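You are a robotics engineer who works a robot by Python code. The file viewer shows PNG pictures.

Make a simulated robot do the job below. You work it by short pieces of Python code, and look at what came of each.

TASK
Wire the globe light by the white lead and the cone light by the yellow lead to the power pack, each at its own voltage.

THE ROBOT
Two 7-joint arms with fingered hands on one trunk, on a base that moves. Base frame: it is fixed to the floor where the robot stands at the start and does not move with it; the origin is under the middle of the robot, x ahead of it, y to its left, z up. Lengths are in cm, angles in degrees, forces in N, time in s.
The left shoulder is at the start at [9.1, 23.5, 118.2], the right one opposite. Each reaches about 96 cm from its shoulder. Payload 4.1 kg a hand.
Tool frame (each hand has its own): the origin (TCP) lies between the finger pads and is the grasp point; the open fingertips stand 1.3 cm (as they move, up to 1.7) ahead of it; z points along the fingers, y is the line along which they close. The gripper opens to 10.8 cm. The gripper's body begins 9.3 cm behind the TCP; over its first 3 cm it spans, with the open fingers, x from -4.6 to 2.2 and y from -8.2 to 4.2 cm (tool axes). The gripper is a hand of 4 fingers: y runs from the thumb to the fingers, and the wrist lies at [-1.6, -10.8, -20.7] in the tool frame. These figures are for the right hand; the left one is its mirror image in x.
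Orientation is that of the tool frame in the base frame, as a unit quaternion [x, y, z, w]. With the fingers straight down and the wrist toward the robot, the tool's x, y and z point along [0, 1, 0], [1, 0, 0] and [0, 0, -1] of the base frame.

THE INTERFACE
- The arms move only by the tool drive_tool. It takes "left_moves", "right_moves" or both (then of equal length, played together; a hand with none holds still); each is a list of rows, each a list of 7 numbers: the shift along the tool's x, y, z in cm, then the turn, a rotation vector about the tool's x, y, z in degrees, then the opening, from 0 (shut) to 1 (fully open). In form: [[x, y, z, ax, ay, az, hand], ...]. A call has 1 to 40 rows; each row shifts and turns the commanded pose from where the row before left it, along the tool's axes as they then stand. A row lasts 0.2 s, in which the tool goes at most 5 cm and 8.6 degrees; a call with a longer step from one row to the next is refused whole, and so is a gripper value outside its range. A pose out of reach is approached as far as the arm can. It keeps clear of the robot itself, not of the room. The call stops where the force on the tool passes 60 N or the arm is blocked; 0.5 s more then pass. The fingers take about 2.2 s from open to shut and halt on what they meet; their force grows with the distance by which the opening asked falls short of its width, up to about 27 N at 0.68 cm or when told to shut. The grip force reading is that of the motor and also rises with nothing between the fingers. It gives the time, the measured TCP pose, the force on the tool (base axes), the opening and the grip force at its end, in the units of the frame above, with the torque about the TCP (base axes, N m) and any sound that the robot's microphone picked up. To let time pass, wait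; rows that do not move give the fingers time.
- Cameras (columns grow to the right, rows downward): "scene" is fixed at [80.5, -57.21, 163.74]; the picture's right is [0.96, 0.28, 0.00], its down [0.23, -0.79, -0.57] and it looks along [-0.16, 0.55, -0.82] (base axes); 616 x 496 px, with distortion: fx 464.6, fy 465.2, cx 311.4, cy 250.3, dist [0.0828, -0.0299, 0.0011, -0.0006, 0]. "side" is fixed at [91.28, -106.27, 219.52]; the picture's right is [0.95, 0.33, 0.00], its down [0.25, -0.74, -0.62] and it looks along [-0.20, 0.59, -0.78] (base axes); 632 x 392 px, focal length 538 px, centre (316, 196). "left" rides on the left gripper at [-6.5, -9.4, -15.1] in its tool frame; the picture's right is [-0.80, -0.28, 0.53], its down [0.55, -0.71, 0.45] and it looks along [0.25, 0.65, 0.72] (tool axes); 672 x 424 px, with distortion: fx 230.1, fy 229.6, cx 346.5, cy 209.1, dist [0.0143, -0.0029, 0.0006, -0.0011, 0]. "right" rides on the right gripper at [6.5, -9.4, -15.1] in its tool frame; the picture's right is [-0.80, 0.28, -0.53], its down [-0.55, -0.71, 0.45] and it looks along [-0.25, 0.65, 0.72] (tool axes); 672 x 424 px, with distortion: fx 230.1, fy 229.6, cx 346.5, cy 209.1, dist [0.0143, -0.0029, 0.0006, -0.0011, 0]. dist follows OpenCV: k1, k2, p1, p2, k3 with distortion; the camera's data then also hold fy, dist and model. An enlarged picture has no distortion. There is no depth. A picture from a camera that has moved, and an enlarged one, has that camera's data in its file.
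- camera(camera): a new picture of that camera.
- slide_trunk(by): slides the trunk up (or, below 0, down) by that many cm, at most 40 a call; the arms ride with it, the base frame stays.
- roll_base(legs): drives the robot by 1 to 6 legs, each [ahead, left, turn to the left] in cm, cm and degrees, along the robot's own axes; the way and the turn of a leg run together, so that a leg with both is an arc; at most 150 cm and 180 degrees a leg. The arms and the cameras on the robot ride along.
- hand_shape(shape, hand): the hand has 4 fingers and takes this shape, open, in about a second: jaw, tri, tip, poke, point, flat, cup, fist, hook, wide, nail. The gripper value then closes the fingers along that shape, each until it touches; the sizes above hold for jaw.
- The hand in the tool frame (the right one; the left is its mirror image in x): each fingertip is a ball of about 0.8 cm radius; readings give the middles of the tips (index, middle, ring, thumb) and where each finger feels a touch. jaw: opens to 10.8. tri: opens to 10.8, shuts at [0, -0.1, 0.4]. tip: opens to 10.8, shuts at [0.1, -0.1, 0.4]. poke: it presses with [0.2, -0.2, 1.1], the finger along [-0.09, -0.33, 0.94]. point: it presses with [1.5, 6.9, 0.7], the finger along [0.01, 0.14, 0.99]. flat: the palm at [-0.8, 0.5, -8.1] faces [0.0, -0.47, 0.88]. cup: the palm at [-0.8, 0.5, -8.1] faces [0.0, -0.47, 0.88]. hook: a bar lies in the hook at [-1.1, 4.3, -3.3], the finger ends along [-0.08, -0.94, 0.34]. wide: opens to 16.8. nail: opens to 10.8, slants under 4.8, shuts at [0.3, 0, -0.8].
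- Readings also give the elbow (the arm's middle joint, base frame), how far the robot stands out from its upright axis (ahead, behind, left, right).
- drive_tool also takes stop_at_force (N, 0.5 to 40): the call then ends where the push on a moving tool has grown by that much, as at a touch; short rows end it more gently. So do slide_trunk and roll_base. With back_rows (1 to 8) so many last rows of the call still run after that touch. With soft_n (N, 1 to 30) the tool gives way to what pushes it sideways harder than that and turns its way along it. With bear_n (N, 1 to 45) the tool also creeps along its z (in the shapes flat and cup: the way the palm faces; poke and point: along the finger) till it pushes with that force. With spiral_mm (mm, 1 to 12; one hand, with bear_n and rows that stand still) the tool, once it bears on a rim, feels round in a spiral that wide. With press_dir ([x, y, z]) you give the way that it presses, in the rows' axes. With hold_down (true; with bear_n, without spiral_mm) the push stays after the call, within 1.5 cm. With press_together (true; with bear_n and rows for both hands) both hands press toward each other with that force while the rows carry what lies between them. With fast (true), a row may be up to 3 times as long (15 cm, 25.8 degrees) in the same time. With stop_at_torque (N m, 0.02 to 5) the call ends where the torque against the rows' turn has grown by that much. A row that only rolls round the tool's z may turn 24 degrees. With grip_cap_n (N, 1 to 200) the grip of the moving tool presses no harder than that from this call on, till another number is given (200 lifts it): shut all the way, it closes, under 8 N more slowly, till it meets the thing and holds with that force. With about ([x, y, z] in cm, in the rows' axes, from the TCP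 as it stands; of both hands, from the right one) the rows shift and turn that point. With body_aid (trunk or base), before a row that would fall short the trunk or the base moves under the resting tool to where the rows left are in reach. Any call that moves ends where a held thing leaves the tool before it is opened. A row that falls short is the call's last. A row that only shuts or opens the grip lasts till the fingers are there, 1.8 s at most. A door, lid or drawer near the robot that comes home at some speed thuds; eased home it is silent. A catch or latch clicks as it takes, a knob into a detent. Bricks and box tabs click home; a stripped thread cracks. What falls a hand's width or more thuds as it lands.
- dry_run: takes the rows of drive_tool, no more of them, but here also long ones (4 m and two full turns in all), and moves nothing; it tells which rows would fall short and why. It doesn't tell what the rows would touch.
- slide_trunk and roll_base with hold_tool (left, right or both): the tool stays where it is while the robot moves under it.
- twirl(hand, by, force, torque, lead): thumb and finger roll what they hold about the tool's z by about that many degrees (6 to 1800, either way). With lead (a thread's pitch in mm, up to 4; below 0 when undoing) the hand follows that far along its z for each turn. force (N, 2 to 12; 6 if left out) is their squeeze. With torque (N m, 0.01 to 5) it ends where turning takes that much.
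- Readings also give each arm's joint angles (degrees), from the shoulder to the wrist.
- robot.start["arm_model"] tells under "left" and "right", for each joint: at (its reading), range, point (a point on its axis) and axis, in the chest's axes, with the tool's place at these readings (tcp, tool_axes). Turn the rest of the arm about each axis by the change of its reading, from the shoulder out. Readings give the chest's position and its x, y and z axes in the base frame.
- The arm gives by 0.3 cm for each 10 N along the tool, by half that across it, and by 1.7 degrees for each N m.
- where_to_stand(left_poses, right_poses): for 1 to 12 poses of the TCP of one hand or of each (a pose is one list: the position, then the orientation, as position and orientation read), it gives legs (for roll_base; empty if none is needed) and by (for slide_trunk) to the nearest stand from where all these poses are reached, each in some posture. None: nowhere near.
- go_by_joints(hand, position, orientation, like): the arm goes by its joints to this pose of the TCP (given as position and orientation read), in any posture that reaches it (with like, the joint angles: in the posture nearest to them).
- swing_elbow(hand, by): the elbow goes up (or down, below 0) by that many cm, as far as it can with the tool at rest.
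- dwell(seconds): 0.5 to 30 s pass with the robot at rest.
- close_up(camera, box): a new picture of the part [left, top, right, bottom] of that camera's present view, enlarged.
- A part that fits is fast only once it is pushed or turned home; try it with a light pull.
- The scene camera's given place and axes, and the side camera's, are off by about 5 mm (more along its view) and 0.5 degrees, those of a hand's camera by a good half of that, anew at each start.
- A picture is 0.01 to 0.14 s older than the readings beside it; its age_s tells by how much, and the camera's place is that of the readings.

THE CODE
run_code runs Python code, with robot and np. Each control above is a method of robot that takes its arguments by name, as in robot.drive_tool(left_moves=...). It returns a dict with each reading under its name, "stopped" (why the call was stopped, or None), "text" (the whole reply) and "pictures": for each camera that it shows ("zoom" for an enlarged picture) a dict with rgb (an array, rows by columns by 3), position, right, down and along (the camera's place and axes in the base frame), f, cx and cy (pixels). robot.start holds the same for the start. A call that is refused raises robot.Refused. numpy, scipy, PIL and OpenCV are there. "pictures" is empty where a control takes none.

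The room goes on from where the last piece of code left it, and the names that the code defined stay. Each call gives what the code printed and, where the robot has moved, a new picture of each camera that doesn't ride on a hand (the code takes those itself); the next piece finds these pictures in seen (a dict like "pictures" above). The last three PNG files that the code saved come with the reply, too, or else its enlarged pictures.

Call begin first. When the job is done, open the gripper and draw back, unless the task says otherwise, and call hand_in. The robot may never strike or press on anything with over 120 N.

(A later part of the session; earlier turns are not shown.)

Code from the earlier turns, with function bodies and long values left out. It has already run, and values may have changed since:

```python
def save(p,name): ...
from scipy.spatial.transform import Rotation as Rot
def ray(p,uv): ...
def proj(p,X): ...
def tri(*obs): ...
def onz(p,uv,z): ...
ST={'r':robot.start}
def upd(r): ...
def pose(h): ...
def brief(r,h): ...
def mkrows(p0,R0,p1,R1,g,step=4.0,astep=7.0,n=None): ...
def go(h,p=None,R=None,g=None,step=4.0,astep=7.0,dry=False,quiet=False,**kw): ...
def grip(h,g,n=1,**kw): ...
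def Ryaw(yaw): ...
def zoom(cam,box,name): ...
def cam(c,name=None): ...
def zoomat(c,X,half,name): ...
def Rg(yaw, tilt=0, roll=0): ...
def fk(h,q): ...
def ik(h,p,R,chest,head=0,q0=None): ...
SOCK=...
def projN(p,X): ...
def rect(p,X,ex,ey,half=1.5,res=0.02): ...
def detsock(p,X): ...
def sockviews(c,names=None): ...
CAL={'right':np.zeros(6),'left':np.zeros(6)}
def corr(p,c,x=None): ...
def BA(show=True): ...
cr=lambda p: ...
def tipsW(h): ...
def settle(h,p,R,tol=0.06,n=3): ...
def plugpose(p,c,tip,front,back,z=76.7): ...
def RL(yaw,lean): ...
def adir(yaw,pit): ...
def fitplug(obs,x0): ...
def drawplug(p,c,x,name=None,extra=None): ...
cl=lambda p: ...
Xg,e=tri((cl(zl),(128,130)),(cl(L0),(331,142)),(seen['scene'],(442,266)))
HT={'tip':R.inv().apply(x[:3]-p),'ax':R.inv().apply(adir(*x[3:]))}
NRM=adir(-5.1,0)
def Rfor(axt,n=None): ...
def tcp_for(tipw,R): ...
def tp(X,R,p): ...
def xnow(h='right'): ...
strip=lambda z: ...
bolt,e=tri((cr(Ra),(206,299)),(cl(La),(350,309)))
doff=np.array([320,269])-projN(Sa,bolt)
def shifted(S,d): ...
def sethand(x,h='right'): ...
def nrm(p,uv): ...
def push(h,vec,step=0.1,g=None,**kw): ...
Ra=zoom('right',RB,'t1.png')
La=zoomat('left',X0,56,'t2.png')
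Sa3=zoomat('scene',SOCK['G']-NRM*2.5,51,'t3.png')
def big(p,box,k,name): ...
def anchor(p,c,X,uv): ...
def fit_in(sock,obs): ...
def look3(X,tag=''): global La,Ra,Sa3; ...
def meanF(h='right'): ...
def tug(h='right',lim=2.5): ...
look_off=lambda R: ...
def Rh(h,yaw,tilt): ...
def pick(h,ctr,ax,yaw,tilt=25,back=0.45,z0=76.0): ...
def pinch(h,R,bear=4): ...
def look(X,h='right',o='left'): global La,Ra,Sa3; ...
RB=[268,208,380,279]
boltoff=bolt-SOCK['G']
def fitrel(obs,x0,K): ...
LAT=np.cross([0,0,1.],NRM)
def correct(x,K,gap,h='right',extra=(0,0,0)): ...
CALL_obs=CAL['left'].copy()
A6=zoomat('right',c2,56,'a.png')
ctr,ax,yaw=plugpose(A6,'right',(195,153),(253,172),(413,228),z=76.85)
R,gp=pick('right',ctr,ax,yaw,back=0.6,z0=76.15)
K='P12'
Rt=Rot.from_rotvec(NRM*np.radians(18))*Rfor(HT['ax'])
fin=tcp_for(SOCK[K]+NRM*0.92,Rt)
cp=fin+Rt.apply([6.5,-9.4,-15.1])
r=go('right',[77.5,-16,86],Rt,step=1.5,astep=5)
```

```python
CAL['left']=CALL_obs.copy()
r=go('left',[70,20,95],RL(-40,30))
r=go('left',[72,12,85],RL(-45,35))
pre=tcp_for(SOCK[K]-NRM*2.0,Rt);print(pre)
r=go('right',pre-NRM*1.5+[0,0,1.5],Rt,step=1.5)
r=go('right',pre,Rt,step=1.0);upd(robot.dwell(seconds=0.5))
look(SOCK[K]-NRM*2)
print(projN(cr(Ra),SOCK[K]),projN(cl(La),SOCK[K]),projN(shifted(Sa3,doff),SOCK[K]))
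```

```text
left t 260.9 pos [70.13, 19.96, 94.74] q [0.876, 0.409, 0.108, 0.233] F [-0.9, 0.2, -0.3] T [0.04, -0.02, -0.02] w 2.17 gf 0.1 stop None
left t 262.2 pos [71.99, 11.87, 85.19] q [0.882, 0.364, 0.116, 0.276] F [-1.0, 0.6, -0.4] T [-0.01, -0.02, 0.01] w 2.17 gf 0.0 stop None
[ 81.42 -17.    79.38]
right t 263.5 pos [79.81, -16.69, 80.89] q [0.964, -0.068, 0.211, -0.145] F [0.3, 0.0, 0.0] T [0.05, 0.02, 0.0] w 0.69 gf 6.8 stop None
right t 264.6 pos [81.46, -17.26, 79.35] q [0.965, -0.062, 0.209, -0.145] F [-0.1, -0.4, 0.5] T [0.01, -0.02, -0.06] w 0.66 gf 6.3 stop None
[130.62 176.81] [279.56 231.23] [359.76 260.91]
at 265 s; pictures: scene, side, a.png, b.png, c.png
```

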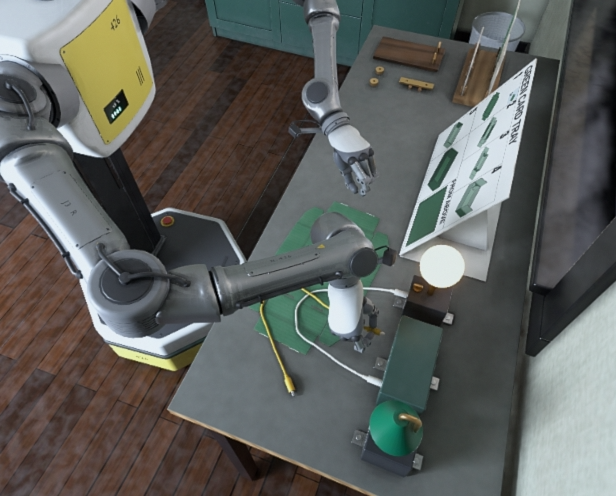

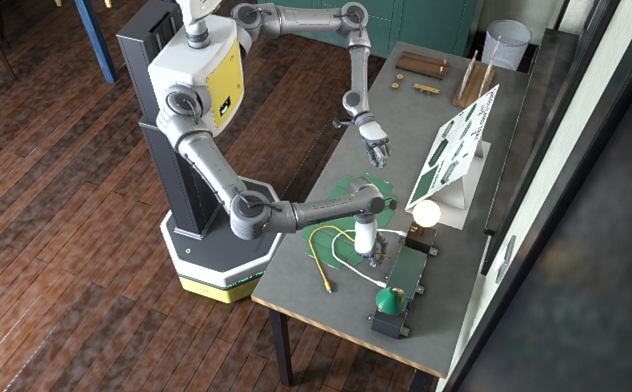

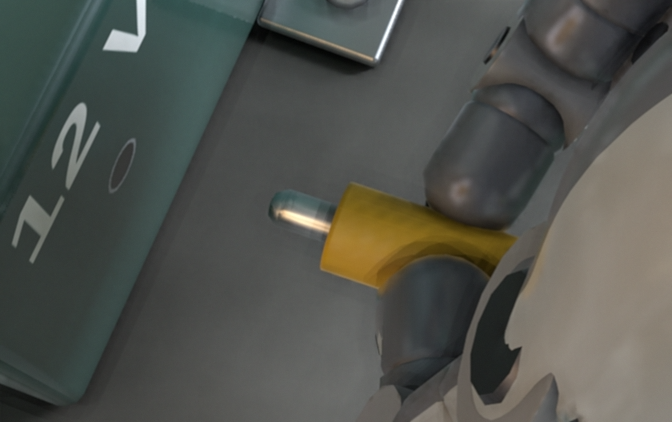

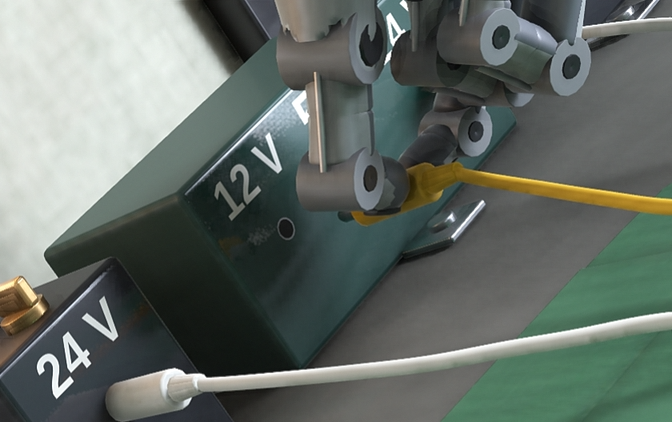

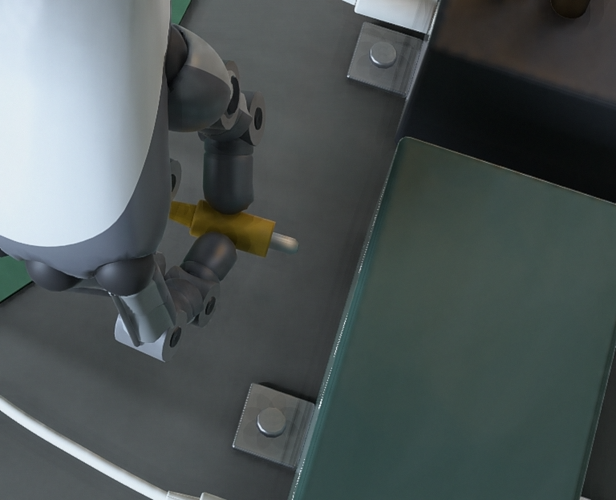

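```python
Rq=anchor(Ra,'right',SOCK[K],(122,165.5));Lq=anchor(La,'left',SOCK[K],(286,229))
d1=np.array([272,422-2.5])-projN(Sa3,SOCK['P5']+boltoff);d2=np.array([383,53-2.5])-projN(Sa3,bolt);print(d1,d2)
Sq=shifted(Sa3,(2*d1+d2)/3)
x=fitrel([(Rq,'tip',(268,207)),(Rq,'front',(337,226)),(Lq,'tip',(338,216)),(Lq,'back',(428,183)),(Lq,'relief',(459,172)),(Sq,'tip',(299,247)),(Sq,'front',(271,239)),(Sq,'back',(196,217))],xnow(),K)
drawplug(Rq,'x',x,'a.png');drawplug(Lq,'x',x,'b.png');drawplug(Sq,'x',x,'c.png');print(xnow())
```

```text
[ -5.63 -40.4 ] [ -9.51 -37.44]
fit [ 83.91 -17.43  79.79  -2.32   0.9 ] res [ 0.01 -0.01 -0.05  0.02  0.02 -0.02  0.04 -0.01  0.   -0.    0.03  0.01  0.03 -0.   -0.02 -0.03]
before wall 1.98  left -0.24  up -0.27  dyaw 2.8 pitch 0.9
[ 83.96 -17.47  79.94  -4.83  -0.  ]
at 265 s; pictures: a.png, b.png, c.png
```

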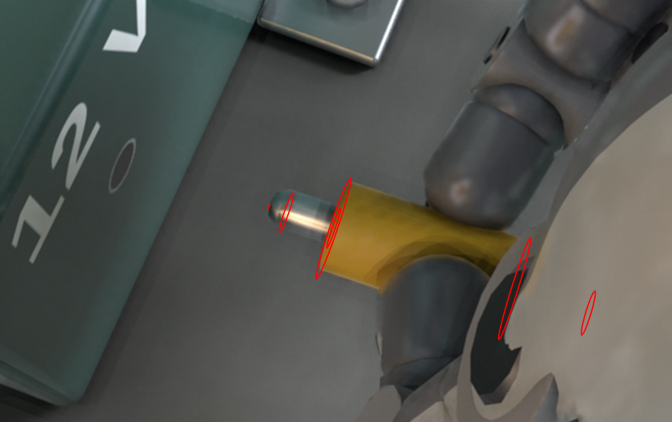

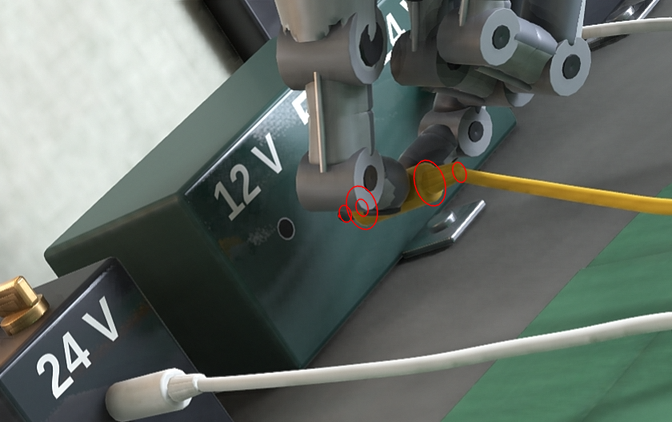

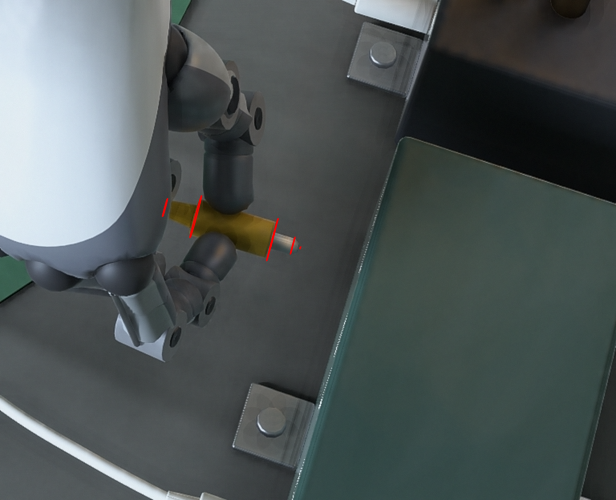

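```python
dS=(2*d1+d2)/3
correct(x,K,0.45)
look(SOCK[K]-NRM*2)
```

```text
right t 266.8 pos [83.02, -17.01, 79.55] q [0.964, -0.087, 0.207, -0.141] F [-0.3, -0.4, 0.9] T [0.03, 0.02, 0.04] w 0.66 gf 6.6 stop None
at 267 s; pictures: scene, side, a.png, b.png, c.png
```

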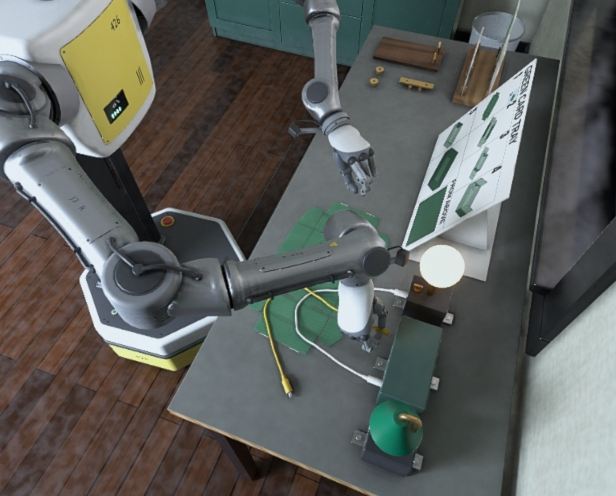

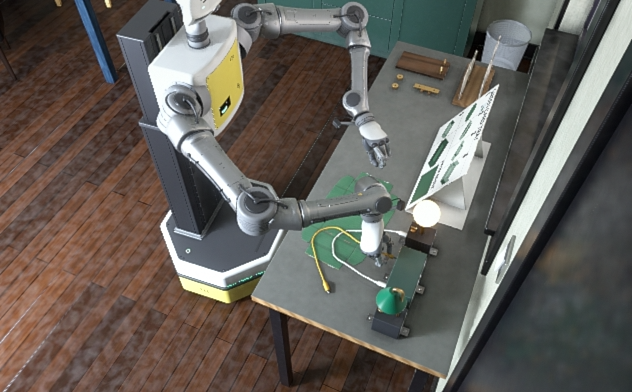

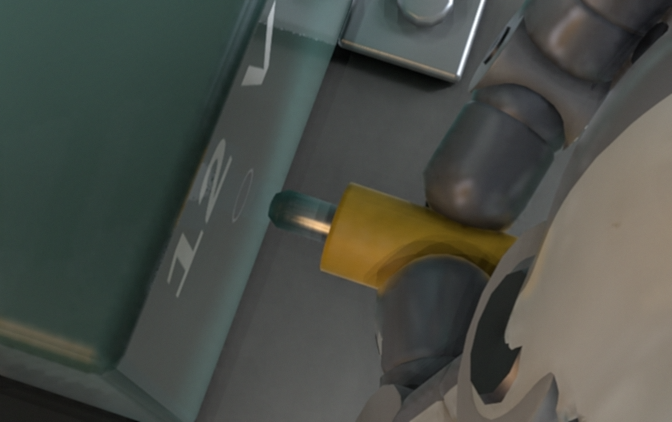

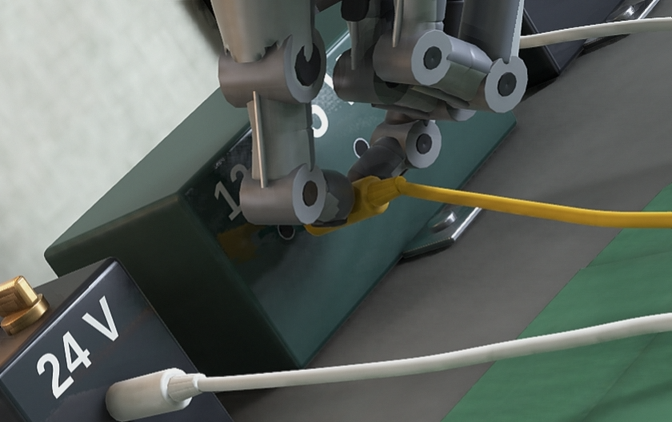

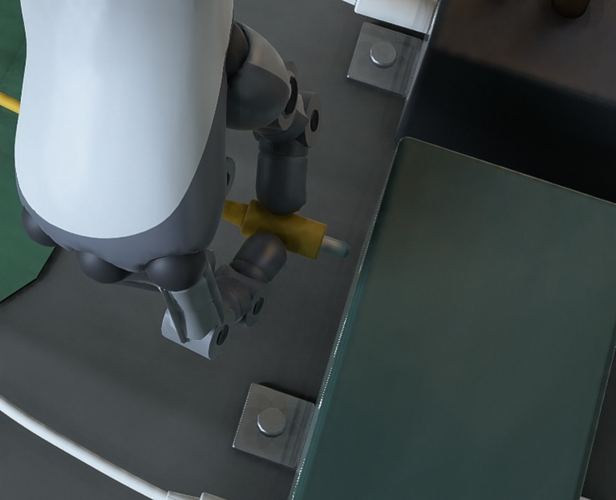

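```python
Rq=anchor(Ra,'right',SOCK[K],(243,196));Lq=anchor(La,'left',SOCK[K],(286,229));Sq=shifted(Sa3,dS)
x=fitrel([(Rq,'tip',(268,207)),(Rq,'front',(337,226)),(Lq,'back',(373,196)),(Lq,'relief',(401,185)),(Sq,'tip',(350,251)),(Sq,'front',(321,241)),(Sq,'back',(246,217))],xnow(),K)
d=SOCK[K]-x[:3];d=d-NRM*(d@NRM);print(d)
if np.linalg.norm(d)<0.25:
    r=push('right',d+NRM*0.2,step=0.1)
    r=push('right',NRM*0.8,step=0.07,stop_at_force=5);print(r['right_fingertips'],r.get('right_touch'))
    look(SOCK[K]-NRM*2)
```

```text
fit [ 85.49 -17.29  80.18  -4.98   0.78] res [ 0.04 -0.01 -0.01  0.03  0.06 -0.04  0.02  0.01  0.02  0.01  0.06  0.02  0.02 -0.05]
before wall 0.42  left 0.04  up 0.12  dyaw 0.1 pitch 0.8
[-0.   -0.04 -0.12]
right t 272.1 pos [83.24, -17.08, 79.72] q [0.964, -0.086, 0.208, -0.14] F [-0.9, -0.1, -1.3] T [0.0, 0.02, -0.01] w 0.59 gf 6.8 stop None
  moved [ 0.22 -0.07  0.17] []
right t 275.1 pos [83.82, -17.01, 79.66] q [0.964, -0.085, 0.208, -0.141] F [0.6, -0.9, -0.5] T [0.03, 0.01, 0.04] w 0.52 gf 15.6 stop stopped in row 12 (right hand): the force on the tool changed by as much as was asked; the commanded pose now lies on the row's line, as far along as the tool got
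  moved [ 0.58  0.07 -0.06] []
[[0.24, 1.0, -0.7], [-0.92, -0.22, -6.34], [-2.71, -0.38, -7.17], [0.19, -1.15, -0.94]] [[0.13, 0.46, -0.45], None, None, [0.15, -0.52, -0.46]]
at 275 s; pictures: scene, side, a.png, b.png, c.png
```

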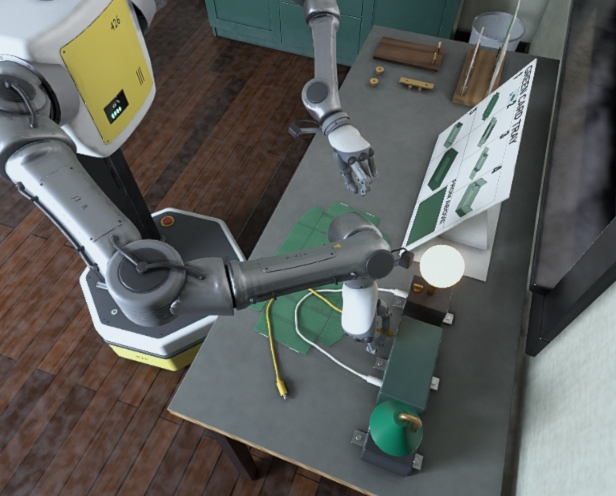

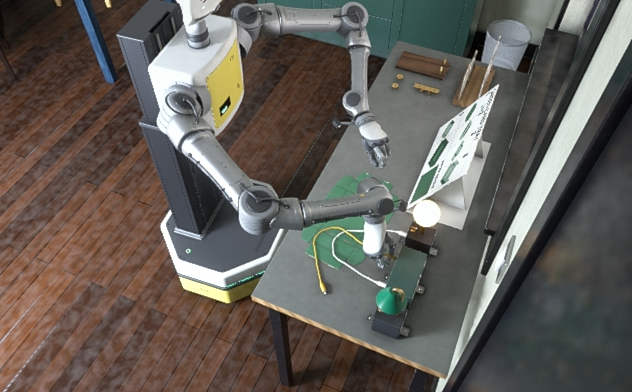

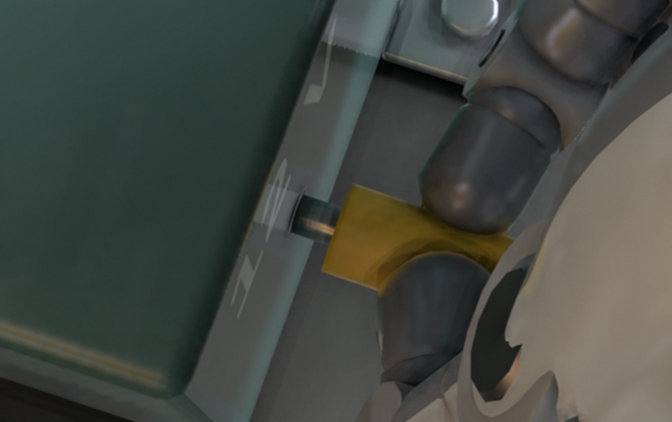

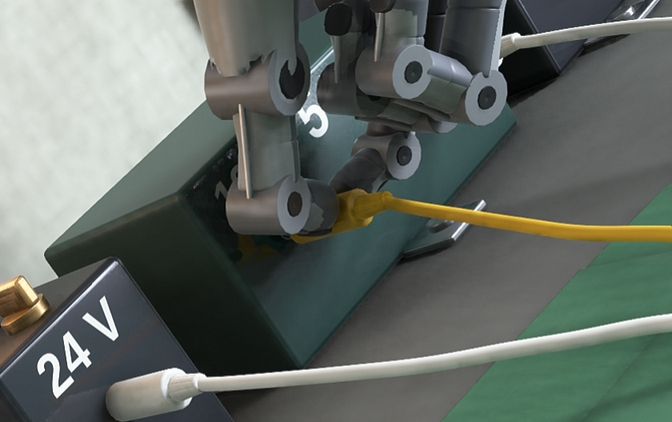

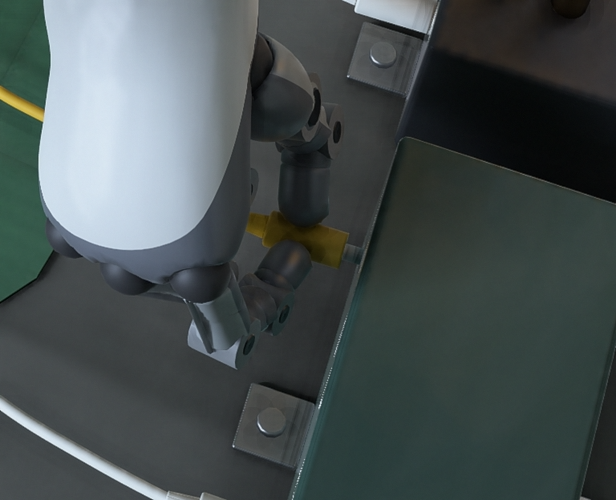

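```python
Rq=anchor(Ra,'right',SOCK[K],(296,212));Lq=anchor(La,'left',SOCK[K],(286,229));Sq=shifted(Sa3,dS)
v=fit_in(SOCK[K],[(Lq,'back',(359,208)),(Lq,'relief',(387,200)),(Rq,'front',(338,228)),(Sq,'front',(344,251)),(Sq,'back',(267,228))])
dl=2.3*np.radians(v[1]+5.1);dz=2.3*np.radians(v[2]);print(dl,dz)
r=push('right',LAT*np.clip(dl,-.15,.15)*0.7+[0,0,np.clip(dz,-.15,.15)]+NRM*0.15,step=0.07)
r=push('right',NRM*0.7,step=0.07,stop_at_force=15,grip_cap_n=20);print(r['right_fingertips'],r.get('right_touch'))
look(SOCK[K]-NRM*2)
```

```text
depth,yaw,pitch [ 0.32 -5.45  3.17] res [ 0.05 -0.01  0.    0.   -0.   -0.02  0.02  0.04  0.03 -0.04]
-0.01421072225062375 0.12735909872607593
right t 277.1 pos [83.72, -16.97, 79.71] q [0.964, -0.086, 0.208, -0.14] F [-3.4, 0.1, -0.1] T [0.0, 0.01, -0.02] w 0.54 gf 12.8 stop None
  moved [-0.1   0.04  0.05] []
right t 279.6 pos [84.43, -17.11, 79.6] q [0.965, -0.087, 0.206, -0.14] F [-9.1, 1.7, -0.4] T [-0.01, -0.05, 0.03] w 0.46 gf 19.9 stop None
  moved [ 0.71 -0.14 -0.11] ['heard: snap']
[[0.35, 0.91, -0.82], [-0.92, -0.22, -6.34], [-2.71, -0.38, -7.17], [0.19, -1.15, -0.94]] [[0.13, 0.52, -0.37], None, None, [0.07, -0.61, -0.29]]
at 280 s; pictures: scene, side, a.png, b.png, c.png
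```

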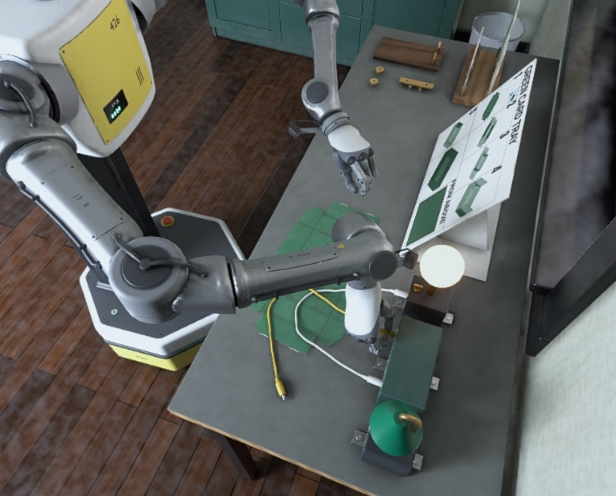

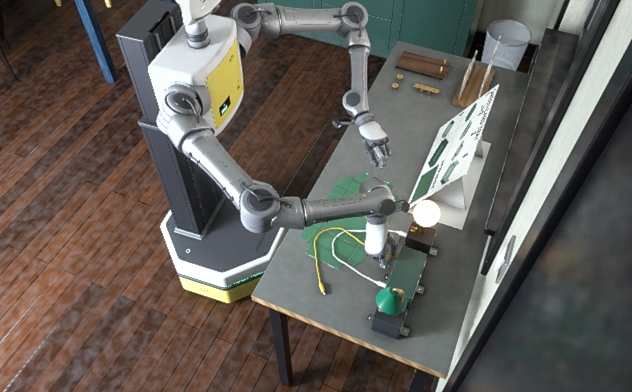

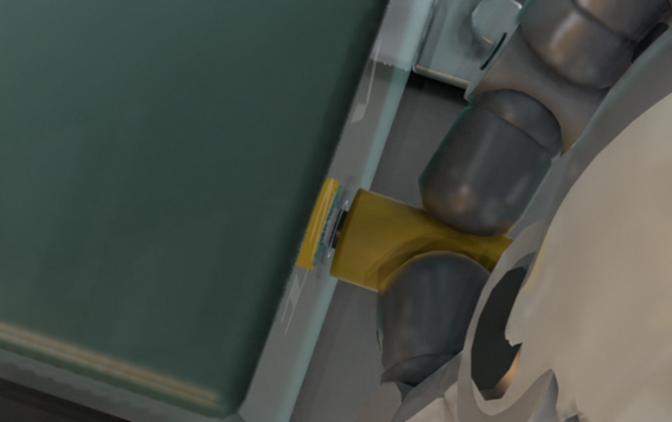

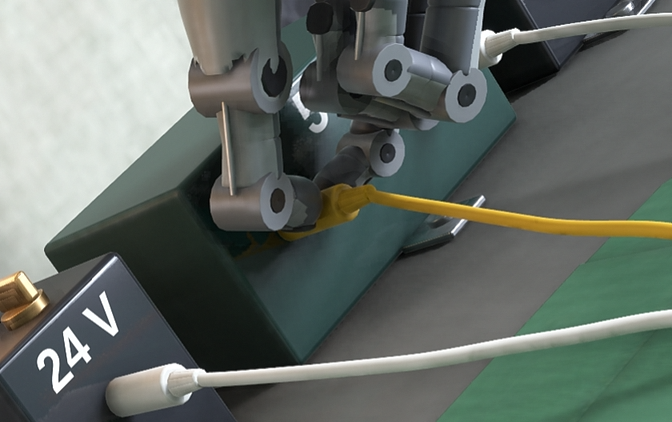

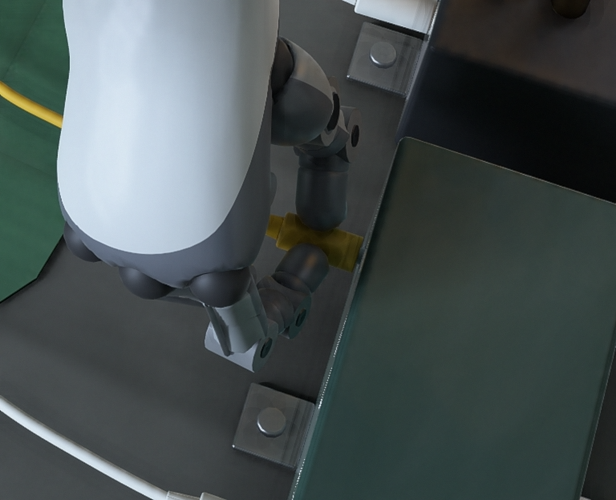

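```python
r=push('right',NRM*0.3,step=0.05,stop_at_force=9)
look(SOCK[K]-NRM*2)
```

```text
right t 282.4 pos [84.54, -17.13, 79.84] q [0.965, -0.086, 0.206, -0.14] F [-12.8, 2.9, -0.1] T [-0.02, -0.02, 0.0] w 0.43 gf 19.8 stop None
  moved [ 0.11 -0.02  0.24] []
at 282 s; pictures: scene, side, a.png, b.png, c.png
```

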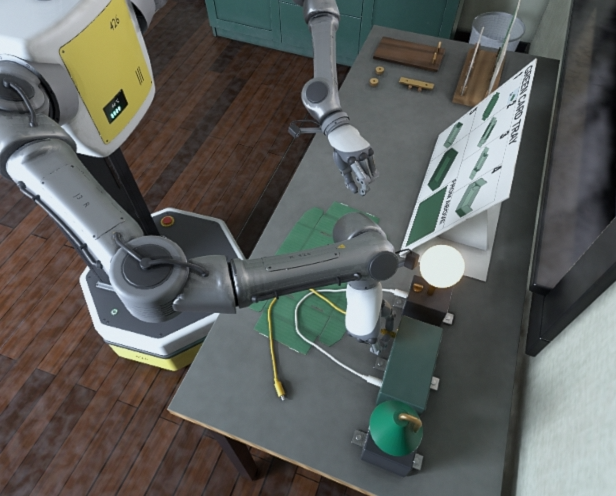

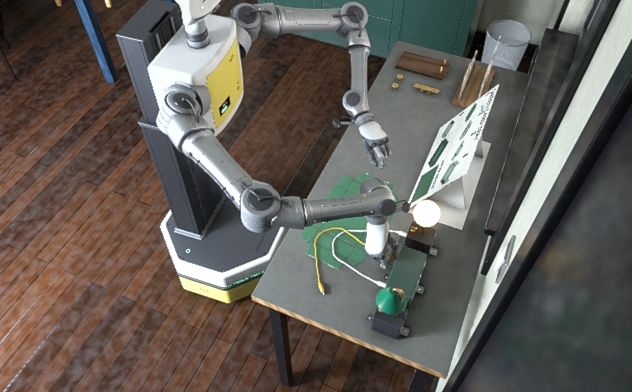

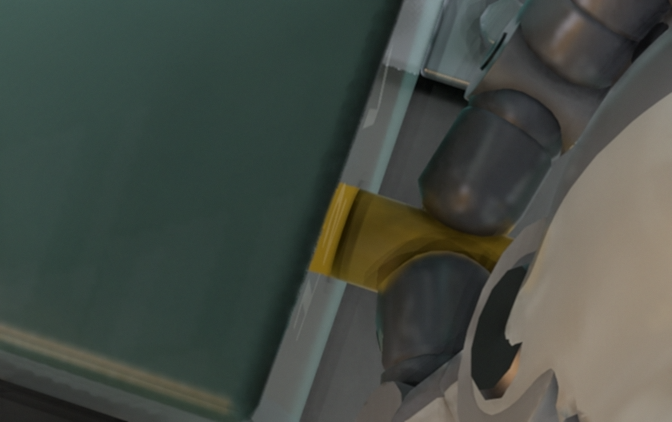

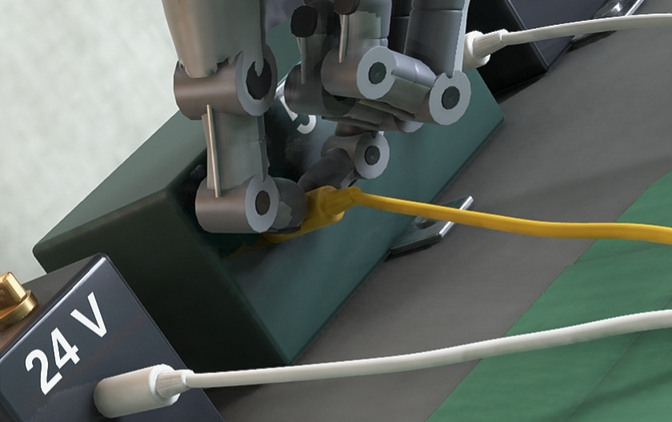

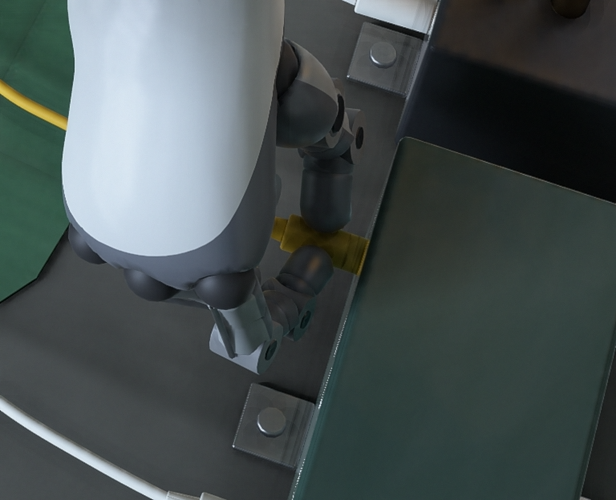

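```python
tug(lim=2.0)
r=push('right',NRM*0.08)
r=grip('right',0.26,n=3,grip_cap_n=200)
up=Rot.from_rotvec(NRM*np.radians(18)).apply([0,0,1.])
r=push('right',-NRM*0.8+up*0.4,step=0.5)
r=push('right',-NRM*3.5+up*6,step=1.5)
r=go('right',[74,-24,92],Rg(-15,25),step=3)
S8=zoomat('scene',[66,-32,76.7],51,'b.png');zoomat('left',SOCK['P12'],56,'a.png')
```

```text
right t 283.8 pos [84.54, -17.12, 79.84] q [0.964, -0.087, 0.207, -0.14] F [-8.6, 0.1, 1.5] T [0.0, -0.02, 0.01] w 0.44 gf 19.7 stop None
  moved [0.   0.01 0.  ] []
right t 285.2 pos [84.54, -17.13, 79.84] q [0.964, -0.087, 0.207, -0.141] F [-5.3, 1.0, -0.3] T [0.0, -0.06, 0.01] w 0.43 gf 19.8 stop None
  moved [ 0.   -0.01  0.  ] []
right t 286.7 pos [84.33, -17.11, 79.65] q [0.964, -0.09, 0.206, -0.14] F [-1.2, -0.8, -0.2] T [0.02, 0.05, -0.07] w 0.39 gf 20.4 stop None
  moved [-0.03  0.    0.  ] []
right t 287.9 pos [84.45, -17.18, 79.77] q [0.964, -0.09, 0.207, -0.14] F [3.7, -2.6, 0.7] T [0.01, 0.0, -0.11] w 0.37 gf 20.0 stop None
  moved [ 0.13 -0.07  0.12] []
pull 2.761133219072096
right t 288.6 pos [84.48, -17.13, 79.74] q [0.965, -0.088, 0.206, -0.14] F [0.4, -1.1, 1.3] T [0.0, 0.06, 0.01] w 0.37 gf 19.6 stop None
  moved [ 0.01  0.01 -0.01] []
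right t 290.4 pos [84.37, -17.04, 79.77] q [0.965, -0.088, 0.206, -0.14] F [0.1, 0.1, 0.3] T [0.03, 0.03, 0.0] w 2.86 gf 0.0 stop None
right t 291.3 pos [83.49, -17.17, 80.03] q [0.964, -0.088, 0.208, -0.14] F [-0.1, -0.3, 0.3] T [0.01, -0.01, -0.01] w 2.86 gf 0.1 stop None
  moved [-0.88 -0.13  0.26] []
right t 292.6 pos [79.97, -18.69, 85.81] q [0.964, -0.088, 0.208, -0.14] F [0.3, 0.0, -0.1] T [0.0, 0.02, -0.04] w 2.86 gf 0.1 stop None
  moved [-3.52 -1.52  5.78] []
right t 294.1 pos [74.06, -24.1, 91.82] q [0.969, -0.127, 0.211, 0.028] F [0.4, -0.4, 0.0] T [0.02, -0.03, 0.02] w 2.86 gf 0.1 stop None
at 294 s; pictures: scene, side, b.png, a.png
```

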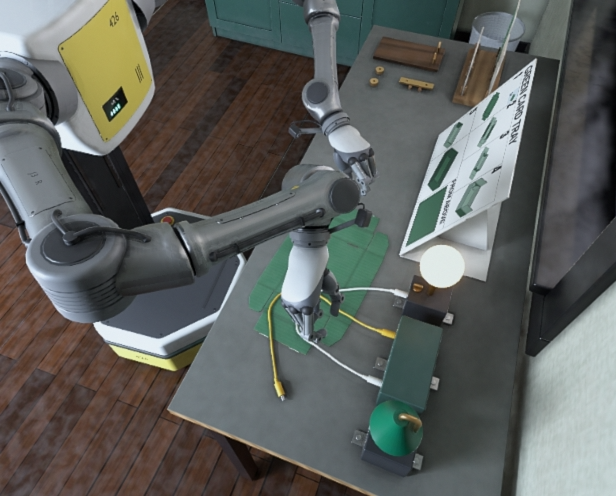

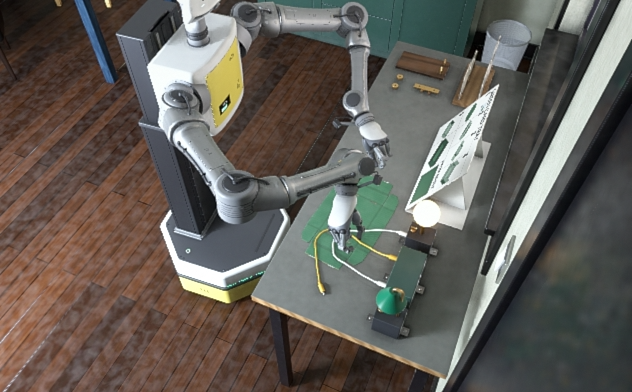

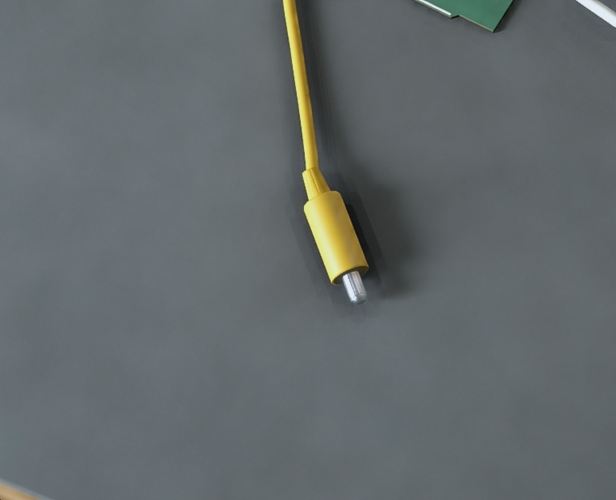

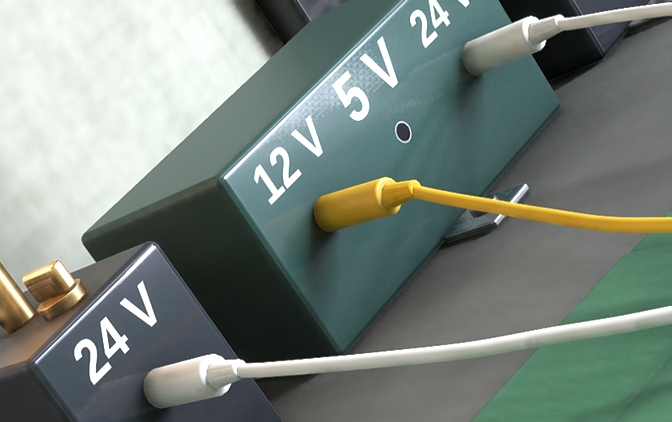

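```python
Sg=shifted(S8,np.array([-3,-42.]))
T=onz(Sg,(360,303),76.7);B=onz(Sg,(322,201),76.7);yw=np.degrees(np.arctan2(*(T-B)[[1,0]]));c2=(T+B)/2;print(T,B,yw)
R=Rg(yw,25)
r=upd(robot.swing_elbow(hand='right',by=5));print(r['right_joint angles'],r['right_elbow'])
d1=go('right',c2+look_off(R),R,dry=True)
d2=go('right',c2-[0,0,.6],R,dry=True)
if 'every row' in d1['text'] and 'every row' in d2['text']:
    r=go('right',c2+look_off(R)+[0,0,4],R,step=3)
    r=go('right',c2+look_off(R),R,step=3);upd(robot.dwell(seconds=0.5));print(r['right_joint angles'],r['right_elbow'])
    A7=zoomat('right',c2,56,'a.png')
```

```text
[ 68.54 -34.16  76.7 ] [ 66.43 -31.51  76.7 ] -51.37799784215713
[90.5, 60.7, -92.5, 90.5, -114.4, 99.3, -19.5] [46.06, -34.64, 121.86]
every row is in reach
right fingertips at the last pose, as now bent (base frame): [[61.3, -33.4, 82.4], [61.5, -29.5, 85.9], [60.5, -27.8, 86.0], [64.6, -30.4, 82.6]]
every row is in reach
right fingertips at the last pose, as now bent (base frame): [[65.6, -34.1, 76.9], [65.8, -30.1, 80.3], [64.8, -28.4, 80.4], [69.0, -31.0, 77.0]]
right t 296.9 pos [63.06, -32.13, 85.61] q [0.88, -0.423, 0.196, 0.093] F [-0.4, -1.0, 0.0] T [0.0, 0.02, 0.0] w 2.86 gf 0.1 stop None
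right t 297.7 pos [63.16, -32.01, 81.62] q [0.88, -0.423, 0.196, 0.095] F [0.2, 0.6, -0.3] T [-0.02, 0.02, 0.01] w 2.86 gf 0.1 stop None
[82.5, 63.5, -101.1, 89.2, -101.5, 101.0, 11.9] [44.49, -37.51, 116.94]
at 298 s; pictures: scene, side, a.png
```

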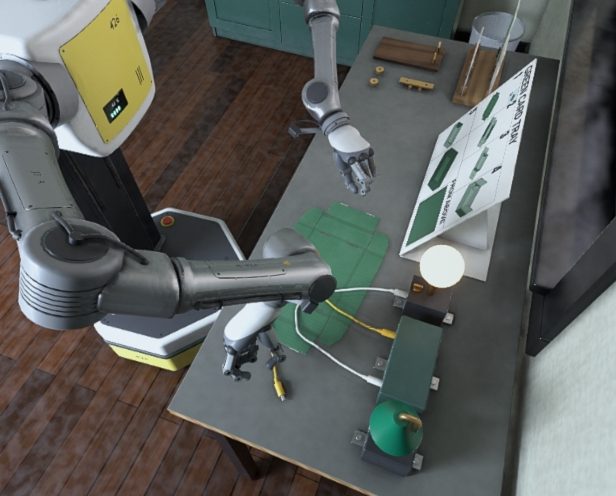

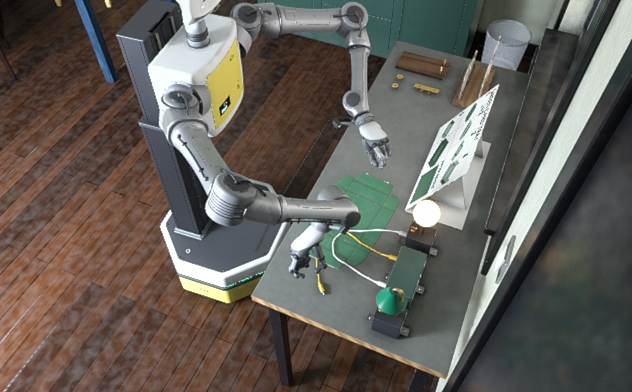

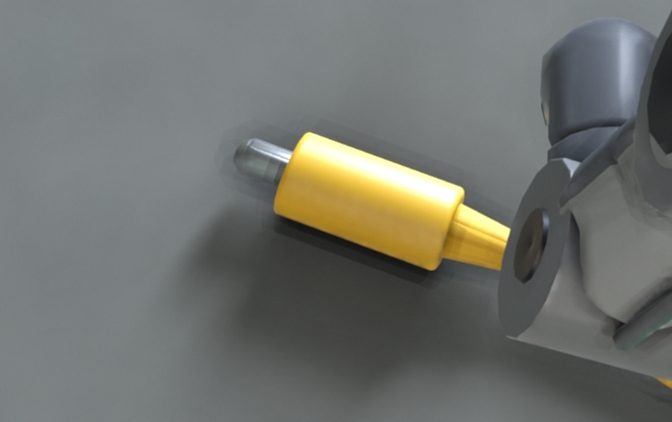

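```python
ctr,ax,yaw=plugpose(A7,'right',(234,153),(291,172),(450,228))
R,gp=pick('right',ctr,ax,yaw,back=0.6);print(ST['r']['right_joint angles'])
zoom('right',RB,'a.png')
```

```text
tip [ 68.36 -34.29  76.7 ] front [ 67.76 -33.58  76.7 ] back [ 66.12 -31.58  76.7 ] yaw -50.4 len 0.9307213130966859 2.5868641764654057
pinch [ 66.55 -32.12  76.7 ] tcp [ 66.67 -32.3   75.89]
right t 299.4 pos [66.84, -32.53, 80.06] q [0.883, -0.418, 0.194, 0.093] F [0.1, 0.7, -0.6] T [0.0, 0.01, 0.03] w 2.86 gf 0.1 stop None
right t 300.0 pos [66.59, -32.45, 77.28] q [0.885, -0.414, 0.194, 0.091] F [0.7, -0.6, -0.7] T [-0.02, 0.04, -0.01] w 2.86 gf 0.0 stop None
right t 302.5 pos [66.58, -32.21, 76.13] q [0.884, -0.414, 0.196, 0.092] F [0.0, -0.6, 0.8] T [0.01, 0.01, 0.01] w 2.79 gf 0.1 stop stopped in row 10 (right hand): the force on the tool changed by as much as was asked; the commanded pose now lies on the row's line, as far along as the tool got
  moved [-0.01  0.24 -1.15] []
[[ 64.71 -33.47  76.85]
 [ 67.99 -30.51  76.91]] [[-0.42, 1.82, -0.1], None, None, None]
[78.1, 57.2, -101.2, 78.3, -104.1, 96.3, 7.8]
at 303 s; pictures: scene, side, a.png
```

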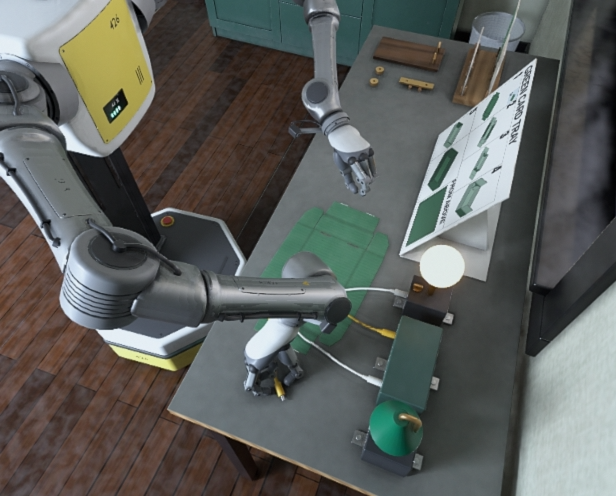

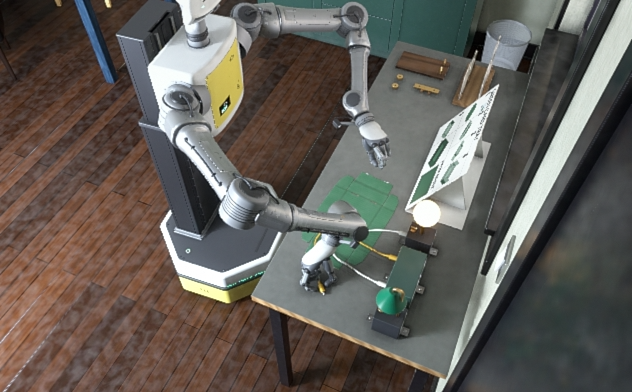

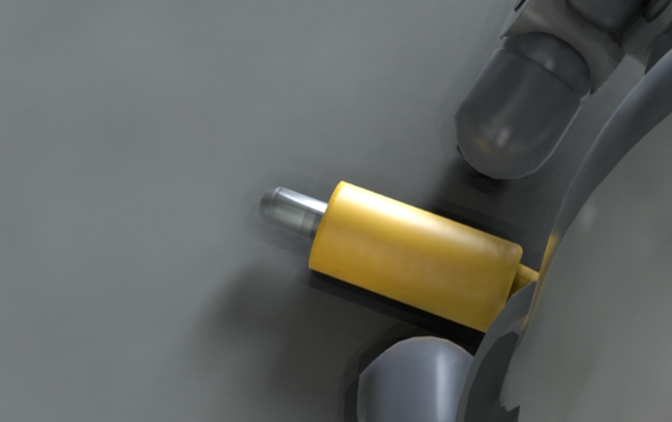

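```python
r=push('right',[0,0,0.3],step=0.3)
r=push('right',ax*0.15,step=0.3)
r=push('right',[0,0,-0.8],step=0.12,stop_at_force=2.0)
pinch('right',R)
r=push('right',[0,0,3.2],step=0.8);print(r.get('right_touch'),r['right_fingertips'])
for cap in [10,15]:
    r=grip('right',0.0,n=4,grip_cap_n=cap);print(r.get('right_touch'),r['right_fingertips'])
zoom('right',RB,'a.png')
K='C';Rt=Rfor(HT['ax'])
fin=tcp_for(SOCK[K]+NRM*0.92,Rt);print('cone rim front in tool',tp(np.array([82.8,-35.7,90.8]),Rt,fin),tp(np.array([82.8,-35.7,89]),Rt,fin))
if r['right_gripper_width']>0.5:
    pre=tcp_for(SOCK[K]-NRM*2.0,Rt);print(pre)
    r=go('right',[72,-34.5,84],Rg(-25,25),step=1.5,astep=5)
    r=go('right',pre-NRM*2.5+[0,0,1.5],Rt,step=1.5,astep=5);print(r['right_joint angles'])
    zoom('right',RB,'b.png')
```

```text
right t 303.6 pos [66.64, -32.51, 76.58] q [0.884, -0.415, 0.196, 0.089] F [-0.4, 0.2, 0.4] T [-0.01, -0.05, 0.0] w 2.78 gf 0.0 stop None
  moved [ 0.06 -0.3   0.45] []
right t 304.1 pos [66.47, -32.54, 76.47] q [0.884, -0.415, 0.196, 0.09] F [-0.4, -0.9, 0.1] T [0.0, 0.0, 0.02] w 2.78 gf 0.1 stop None
  moved [-0.17 -0.03 -0.11] []
right t 305.6 pos [66.37, -32.32, 76.23] q [0.884, -0.415, 0.195, 0.091] F [-0.9, 0.8, 0.5] T [0.0, 0.03, 0.01] w 2.78 gf 0.1 stop stopped in row 5 (right hand): the force on the tool changed by as much as was asked; the commanded pose now lies on the row's line, as far along as the tool got
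  moved [-0.1   0.22 -0.24] []
right t 306.4 pos [66.42, -32.33, 76.19] q [0.884, -0.415, 0.197, 0.09] F [2.0, -0.8, 5.3] T [0.01, 0.02, 0.02] w 2.78 gf 0.1 stop None
right t 307.7 pos [66.45, -32.43, 75.95] q [0.884, -0.414, 0.196, 0.091] F [-0.6, 0.3, 2.3] T [0.03, 0.02, -0.02] w 1.12 gf 5.2 stop None
[[ 65.51 -33.14  76.74]
 [ 67.31 -31.45  76.87]] [[0.06, 0.64, -0.49], None, None, [0.07, -0.62, -0.58]] [[0.28, 1.18, -0.74], [-1.05, -0.42, -5.16], [-2.69, -0.64, -6.15], [0.2, -1.29, -0.92]]
right t 309.2 pos [66.57, -32.4, 79.06] q [0.884, -0.415, 0.196, 0.09] F [0.2, 0.8, 0.1] T [0.02, 0.0, 0.01] w 1.02 gf 3.4 stop None
  moved [0.12 0.03 3.11] []
[[0.31, 0.62, -0.69], None, None, [0.12, -0.6, -0.82]] [[0.28, 1.18, -0.74], [-0.87, -0.39, -5.77], [-2.72, -0.63, -6.62], [0.08, -1.3, -1.02]]
right t 310.0 pos [66.57, -32.39, 79.08] q [0.884, -0.415, 0.195, 0.091] F [-0.3, 0.1, -0.8] T [-0.01, 0.01, -0.02] w 0.88 gf 4.5 stop None
[[0.29, 0.58, -0.72], None, None, [0.14, -0.6, -0.73]] [[0.3, 1.26, -0.7], [-0.84, -0.37, -5.93], [-2.74, -0.56, -6.83], [0.18, -1.26, -1.01]]
right t 310.9 pos [66.57, -32.39, 79.07] q [0.884, -0.415, 0.195, 0.091] F [-0.6, 0.0, -0.5] T [0.0, -0.02, 0.0] w 0.89 gf 6.9 stop None
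[[0.33, 0.57, -0.65], None, None, [0.15, -0.57, -0.83]] [[0.23, 1.11, -0.76], [-0.86, -0.35, -6.27], [-2.66, -0.49, -7.11], [0.18, -1.26, -1.01]]
yaw,tilt [-3.95 23.61]
cone rim front in tool [  4.59  -1.03 -10.4 ] [ 3.87 -1.03 -8.75]
[ 79.78 -36.47  79.43]
right t 312.6 pos [71.94, -34.61, 84.1] q [0.952, -0.212, 0.213, 0.046] F [0.1, -0.2, -0.2] T [-0.01, 0.0, -0.02] w 0.89 gf 6.4 stop None
right t 314.5 pos [77.32, -36.05, 80.87] q [0.979, -0.034, 0.203, 0.009] F [1.6, 0.2, -0.2] T [0.04, -0.02, 0.0] w 0.78 gf 7.3 stop None
[83.4, 65.6, -102.6, 80.2, -121.0, 72.6, -33.7]
at 314 s; pictures: scene, side, a.png, b.png
```

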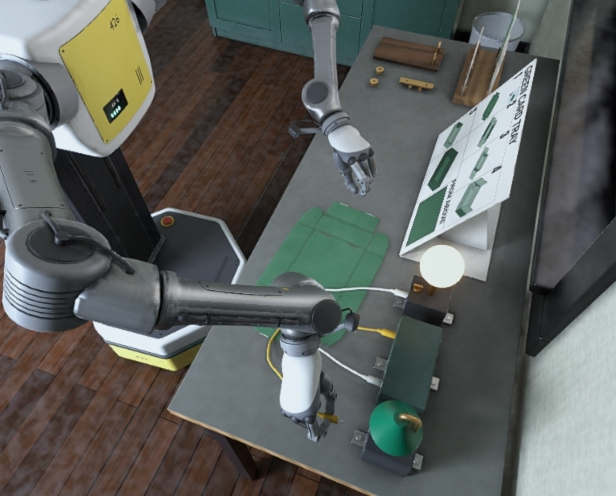

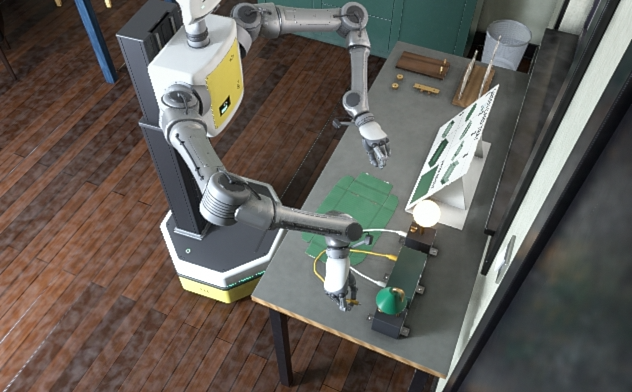

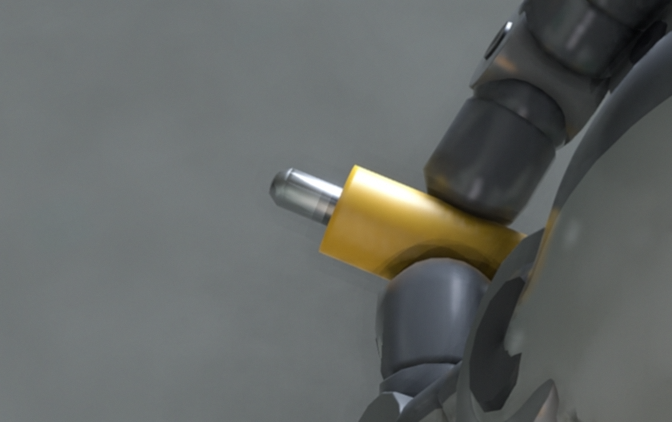

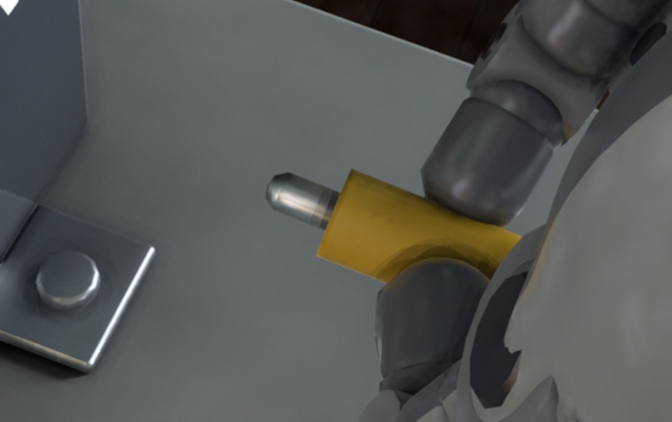

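```python
r=go('right',pre,Rt,step=1.0);upd(robot.dwell(seconds=0.5))
look(SOCK[K]-NRM*2)
print(projN(cr(Ra),SOCK[K]),projN(cl(La),SOCK[K]),projN(shifted(Sa3,doff),SOCK[K]))
```

```text
right t 315.4 pos [79.83, -36.39, 79.4] q [0.978, -0.03, 0.204, 0.005] F [-0.3, 0.5, 0.5] T [0.0, -0.01, -0.09] w 0.79 gf 6.6 stop None
[127.32 155.99] [283.48 228.96] [367.81 266.79]
at 316 s; pictures: scene, side, a.png, b.png, c.png
```

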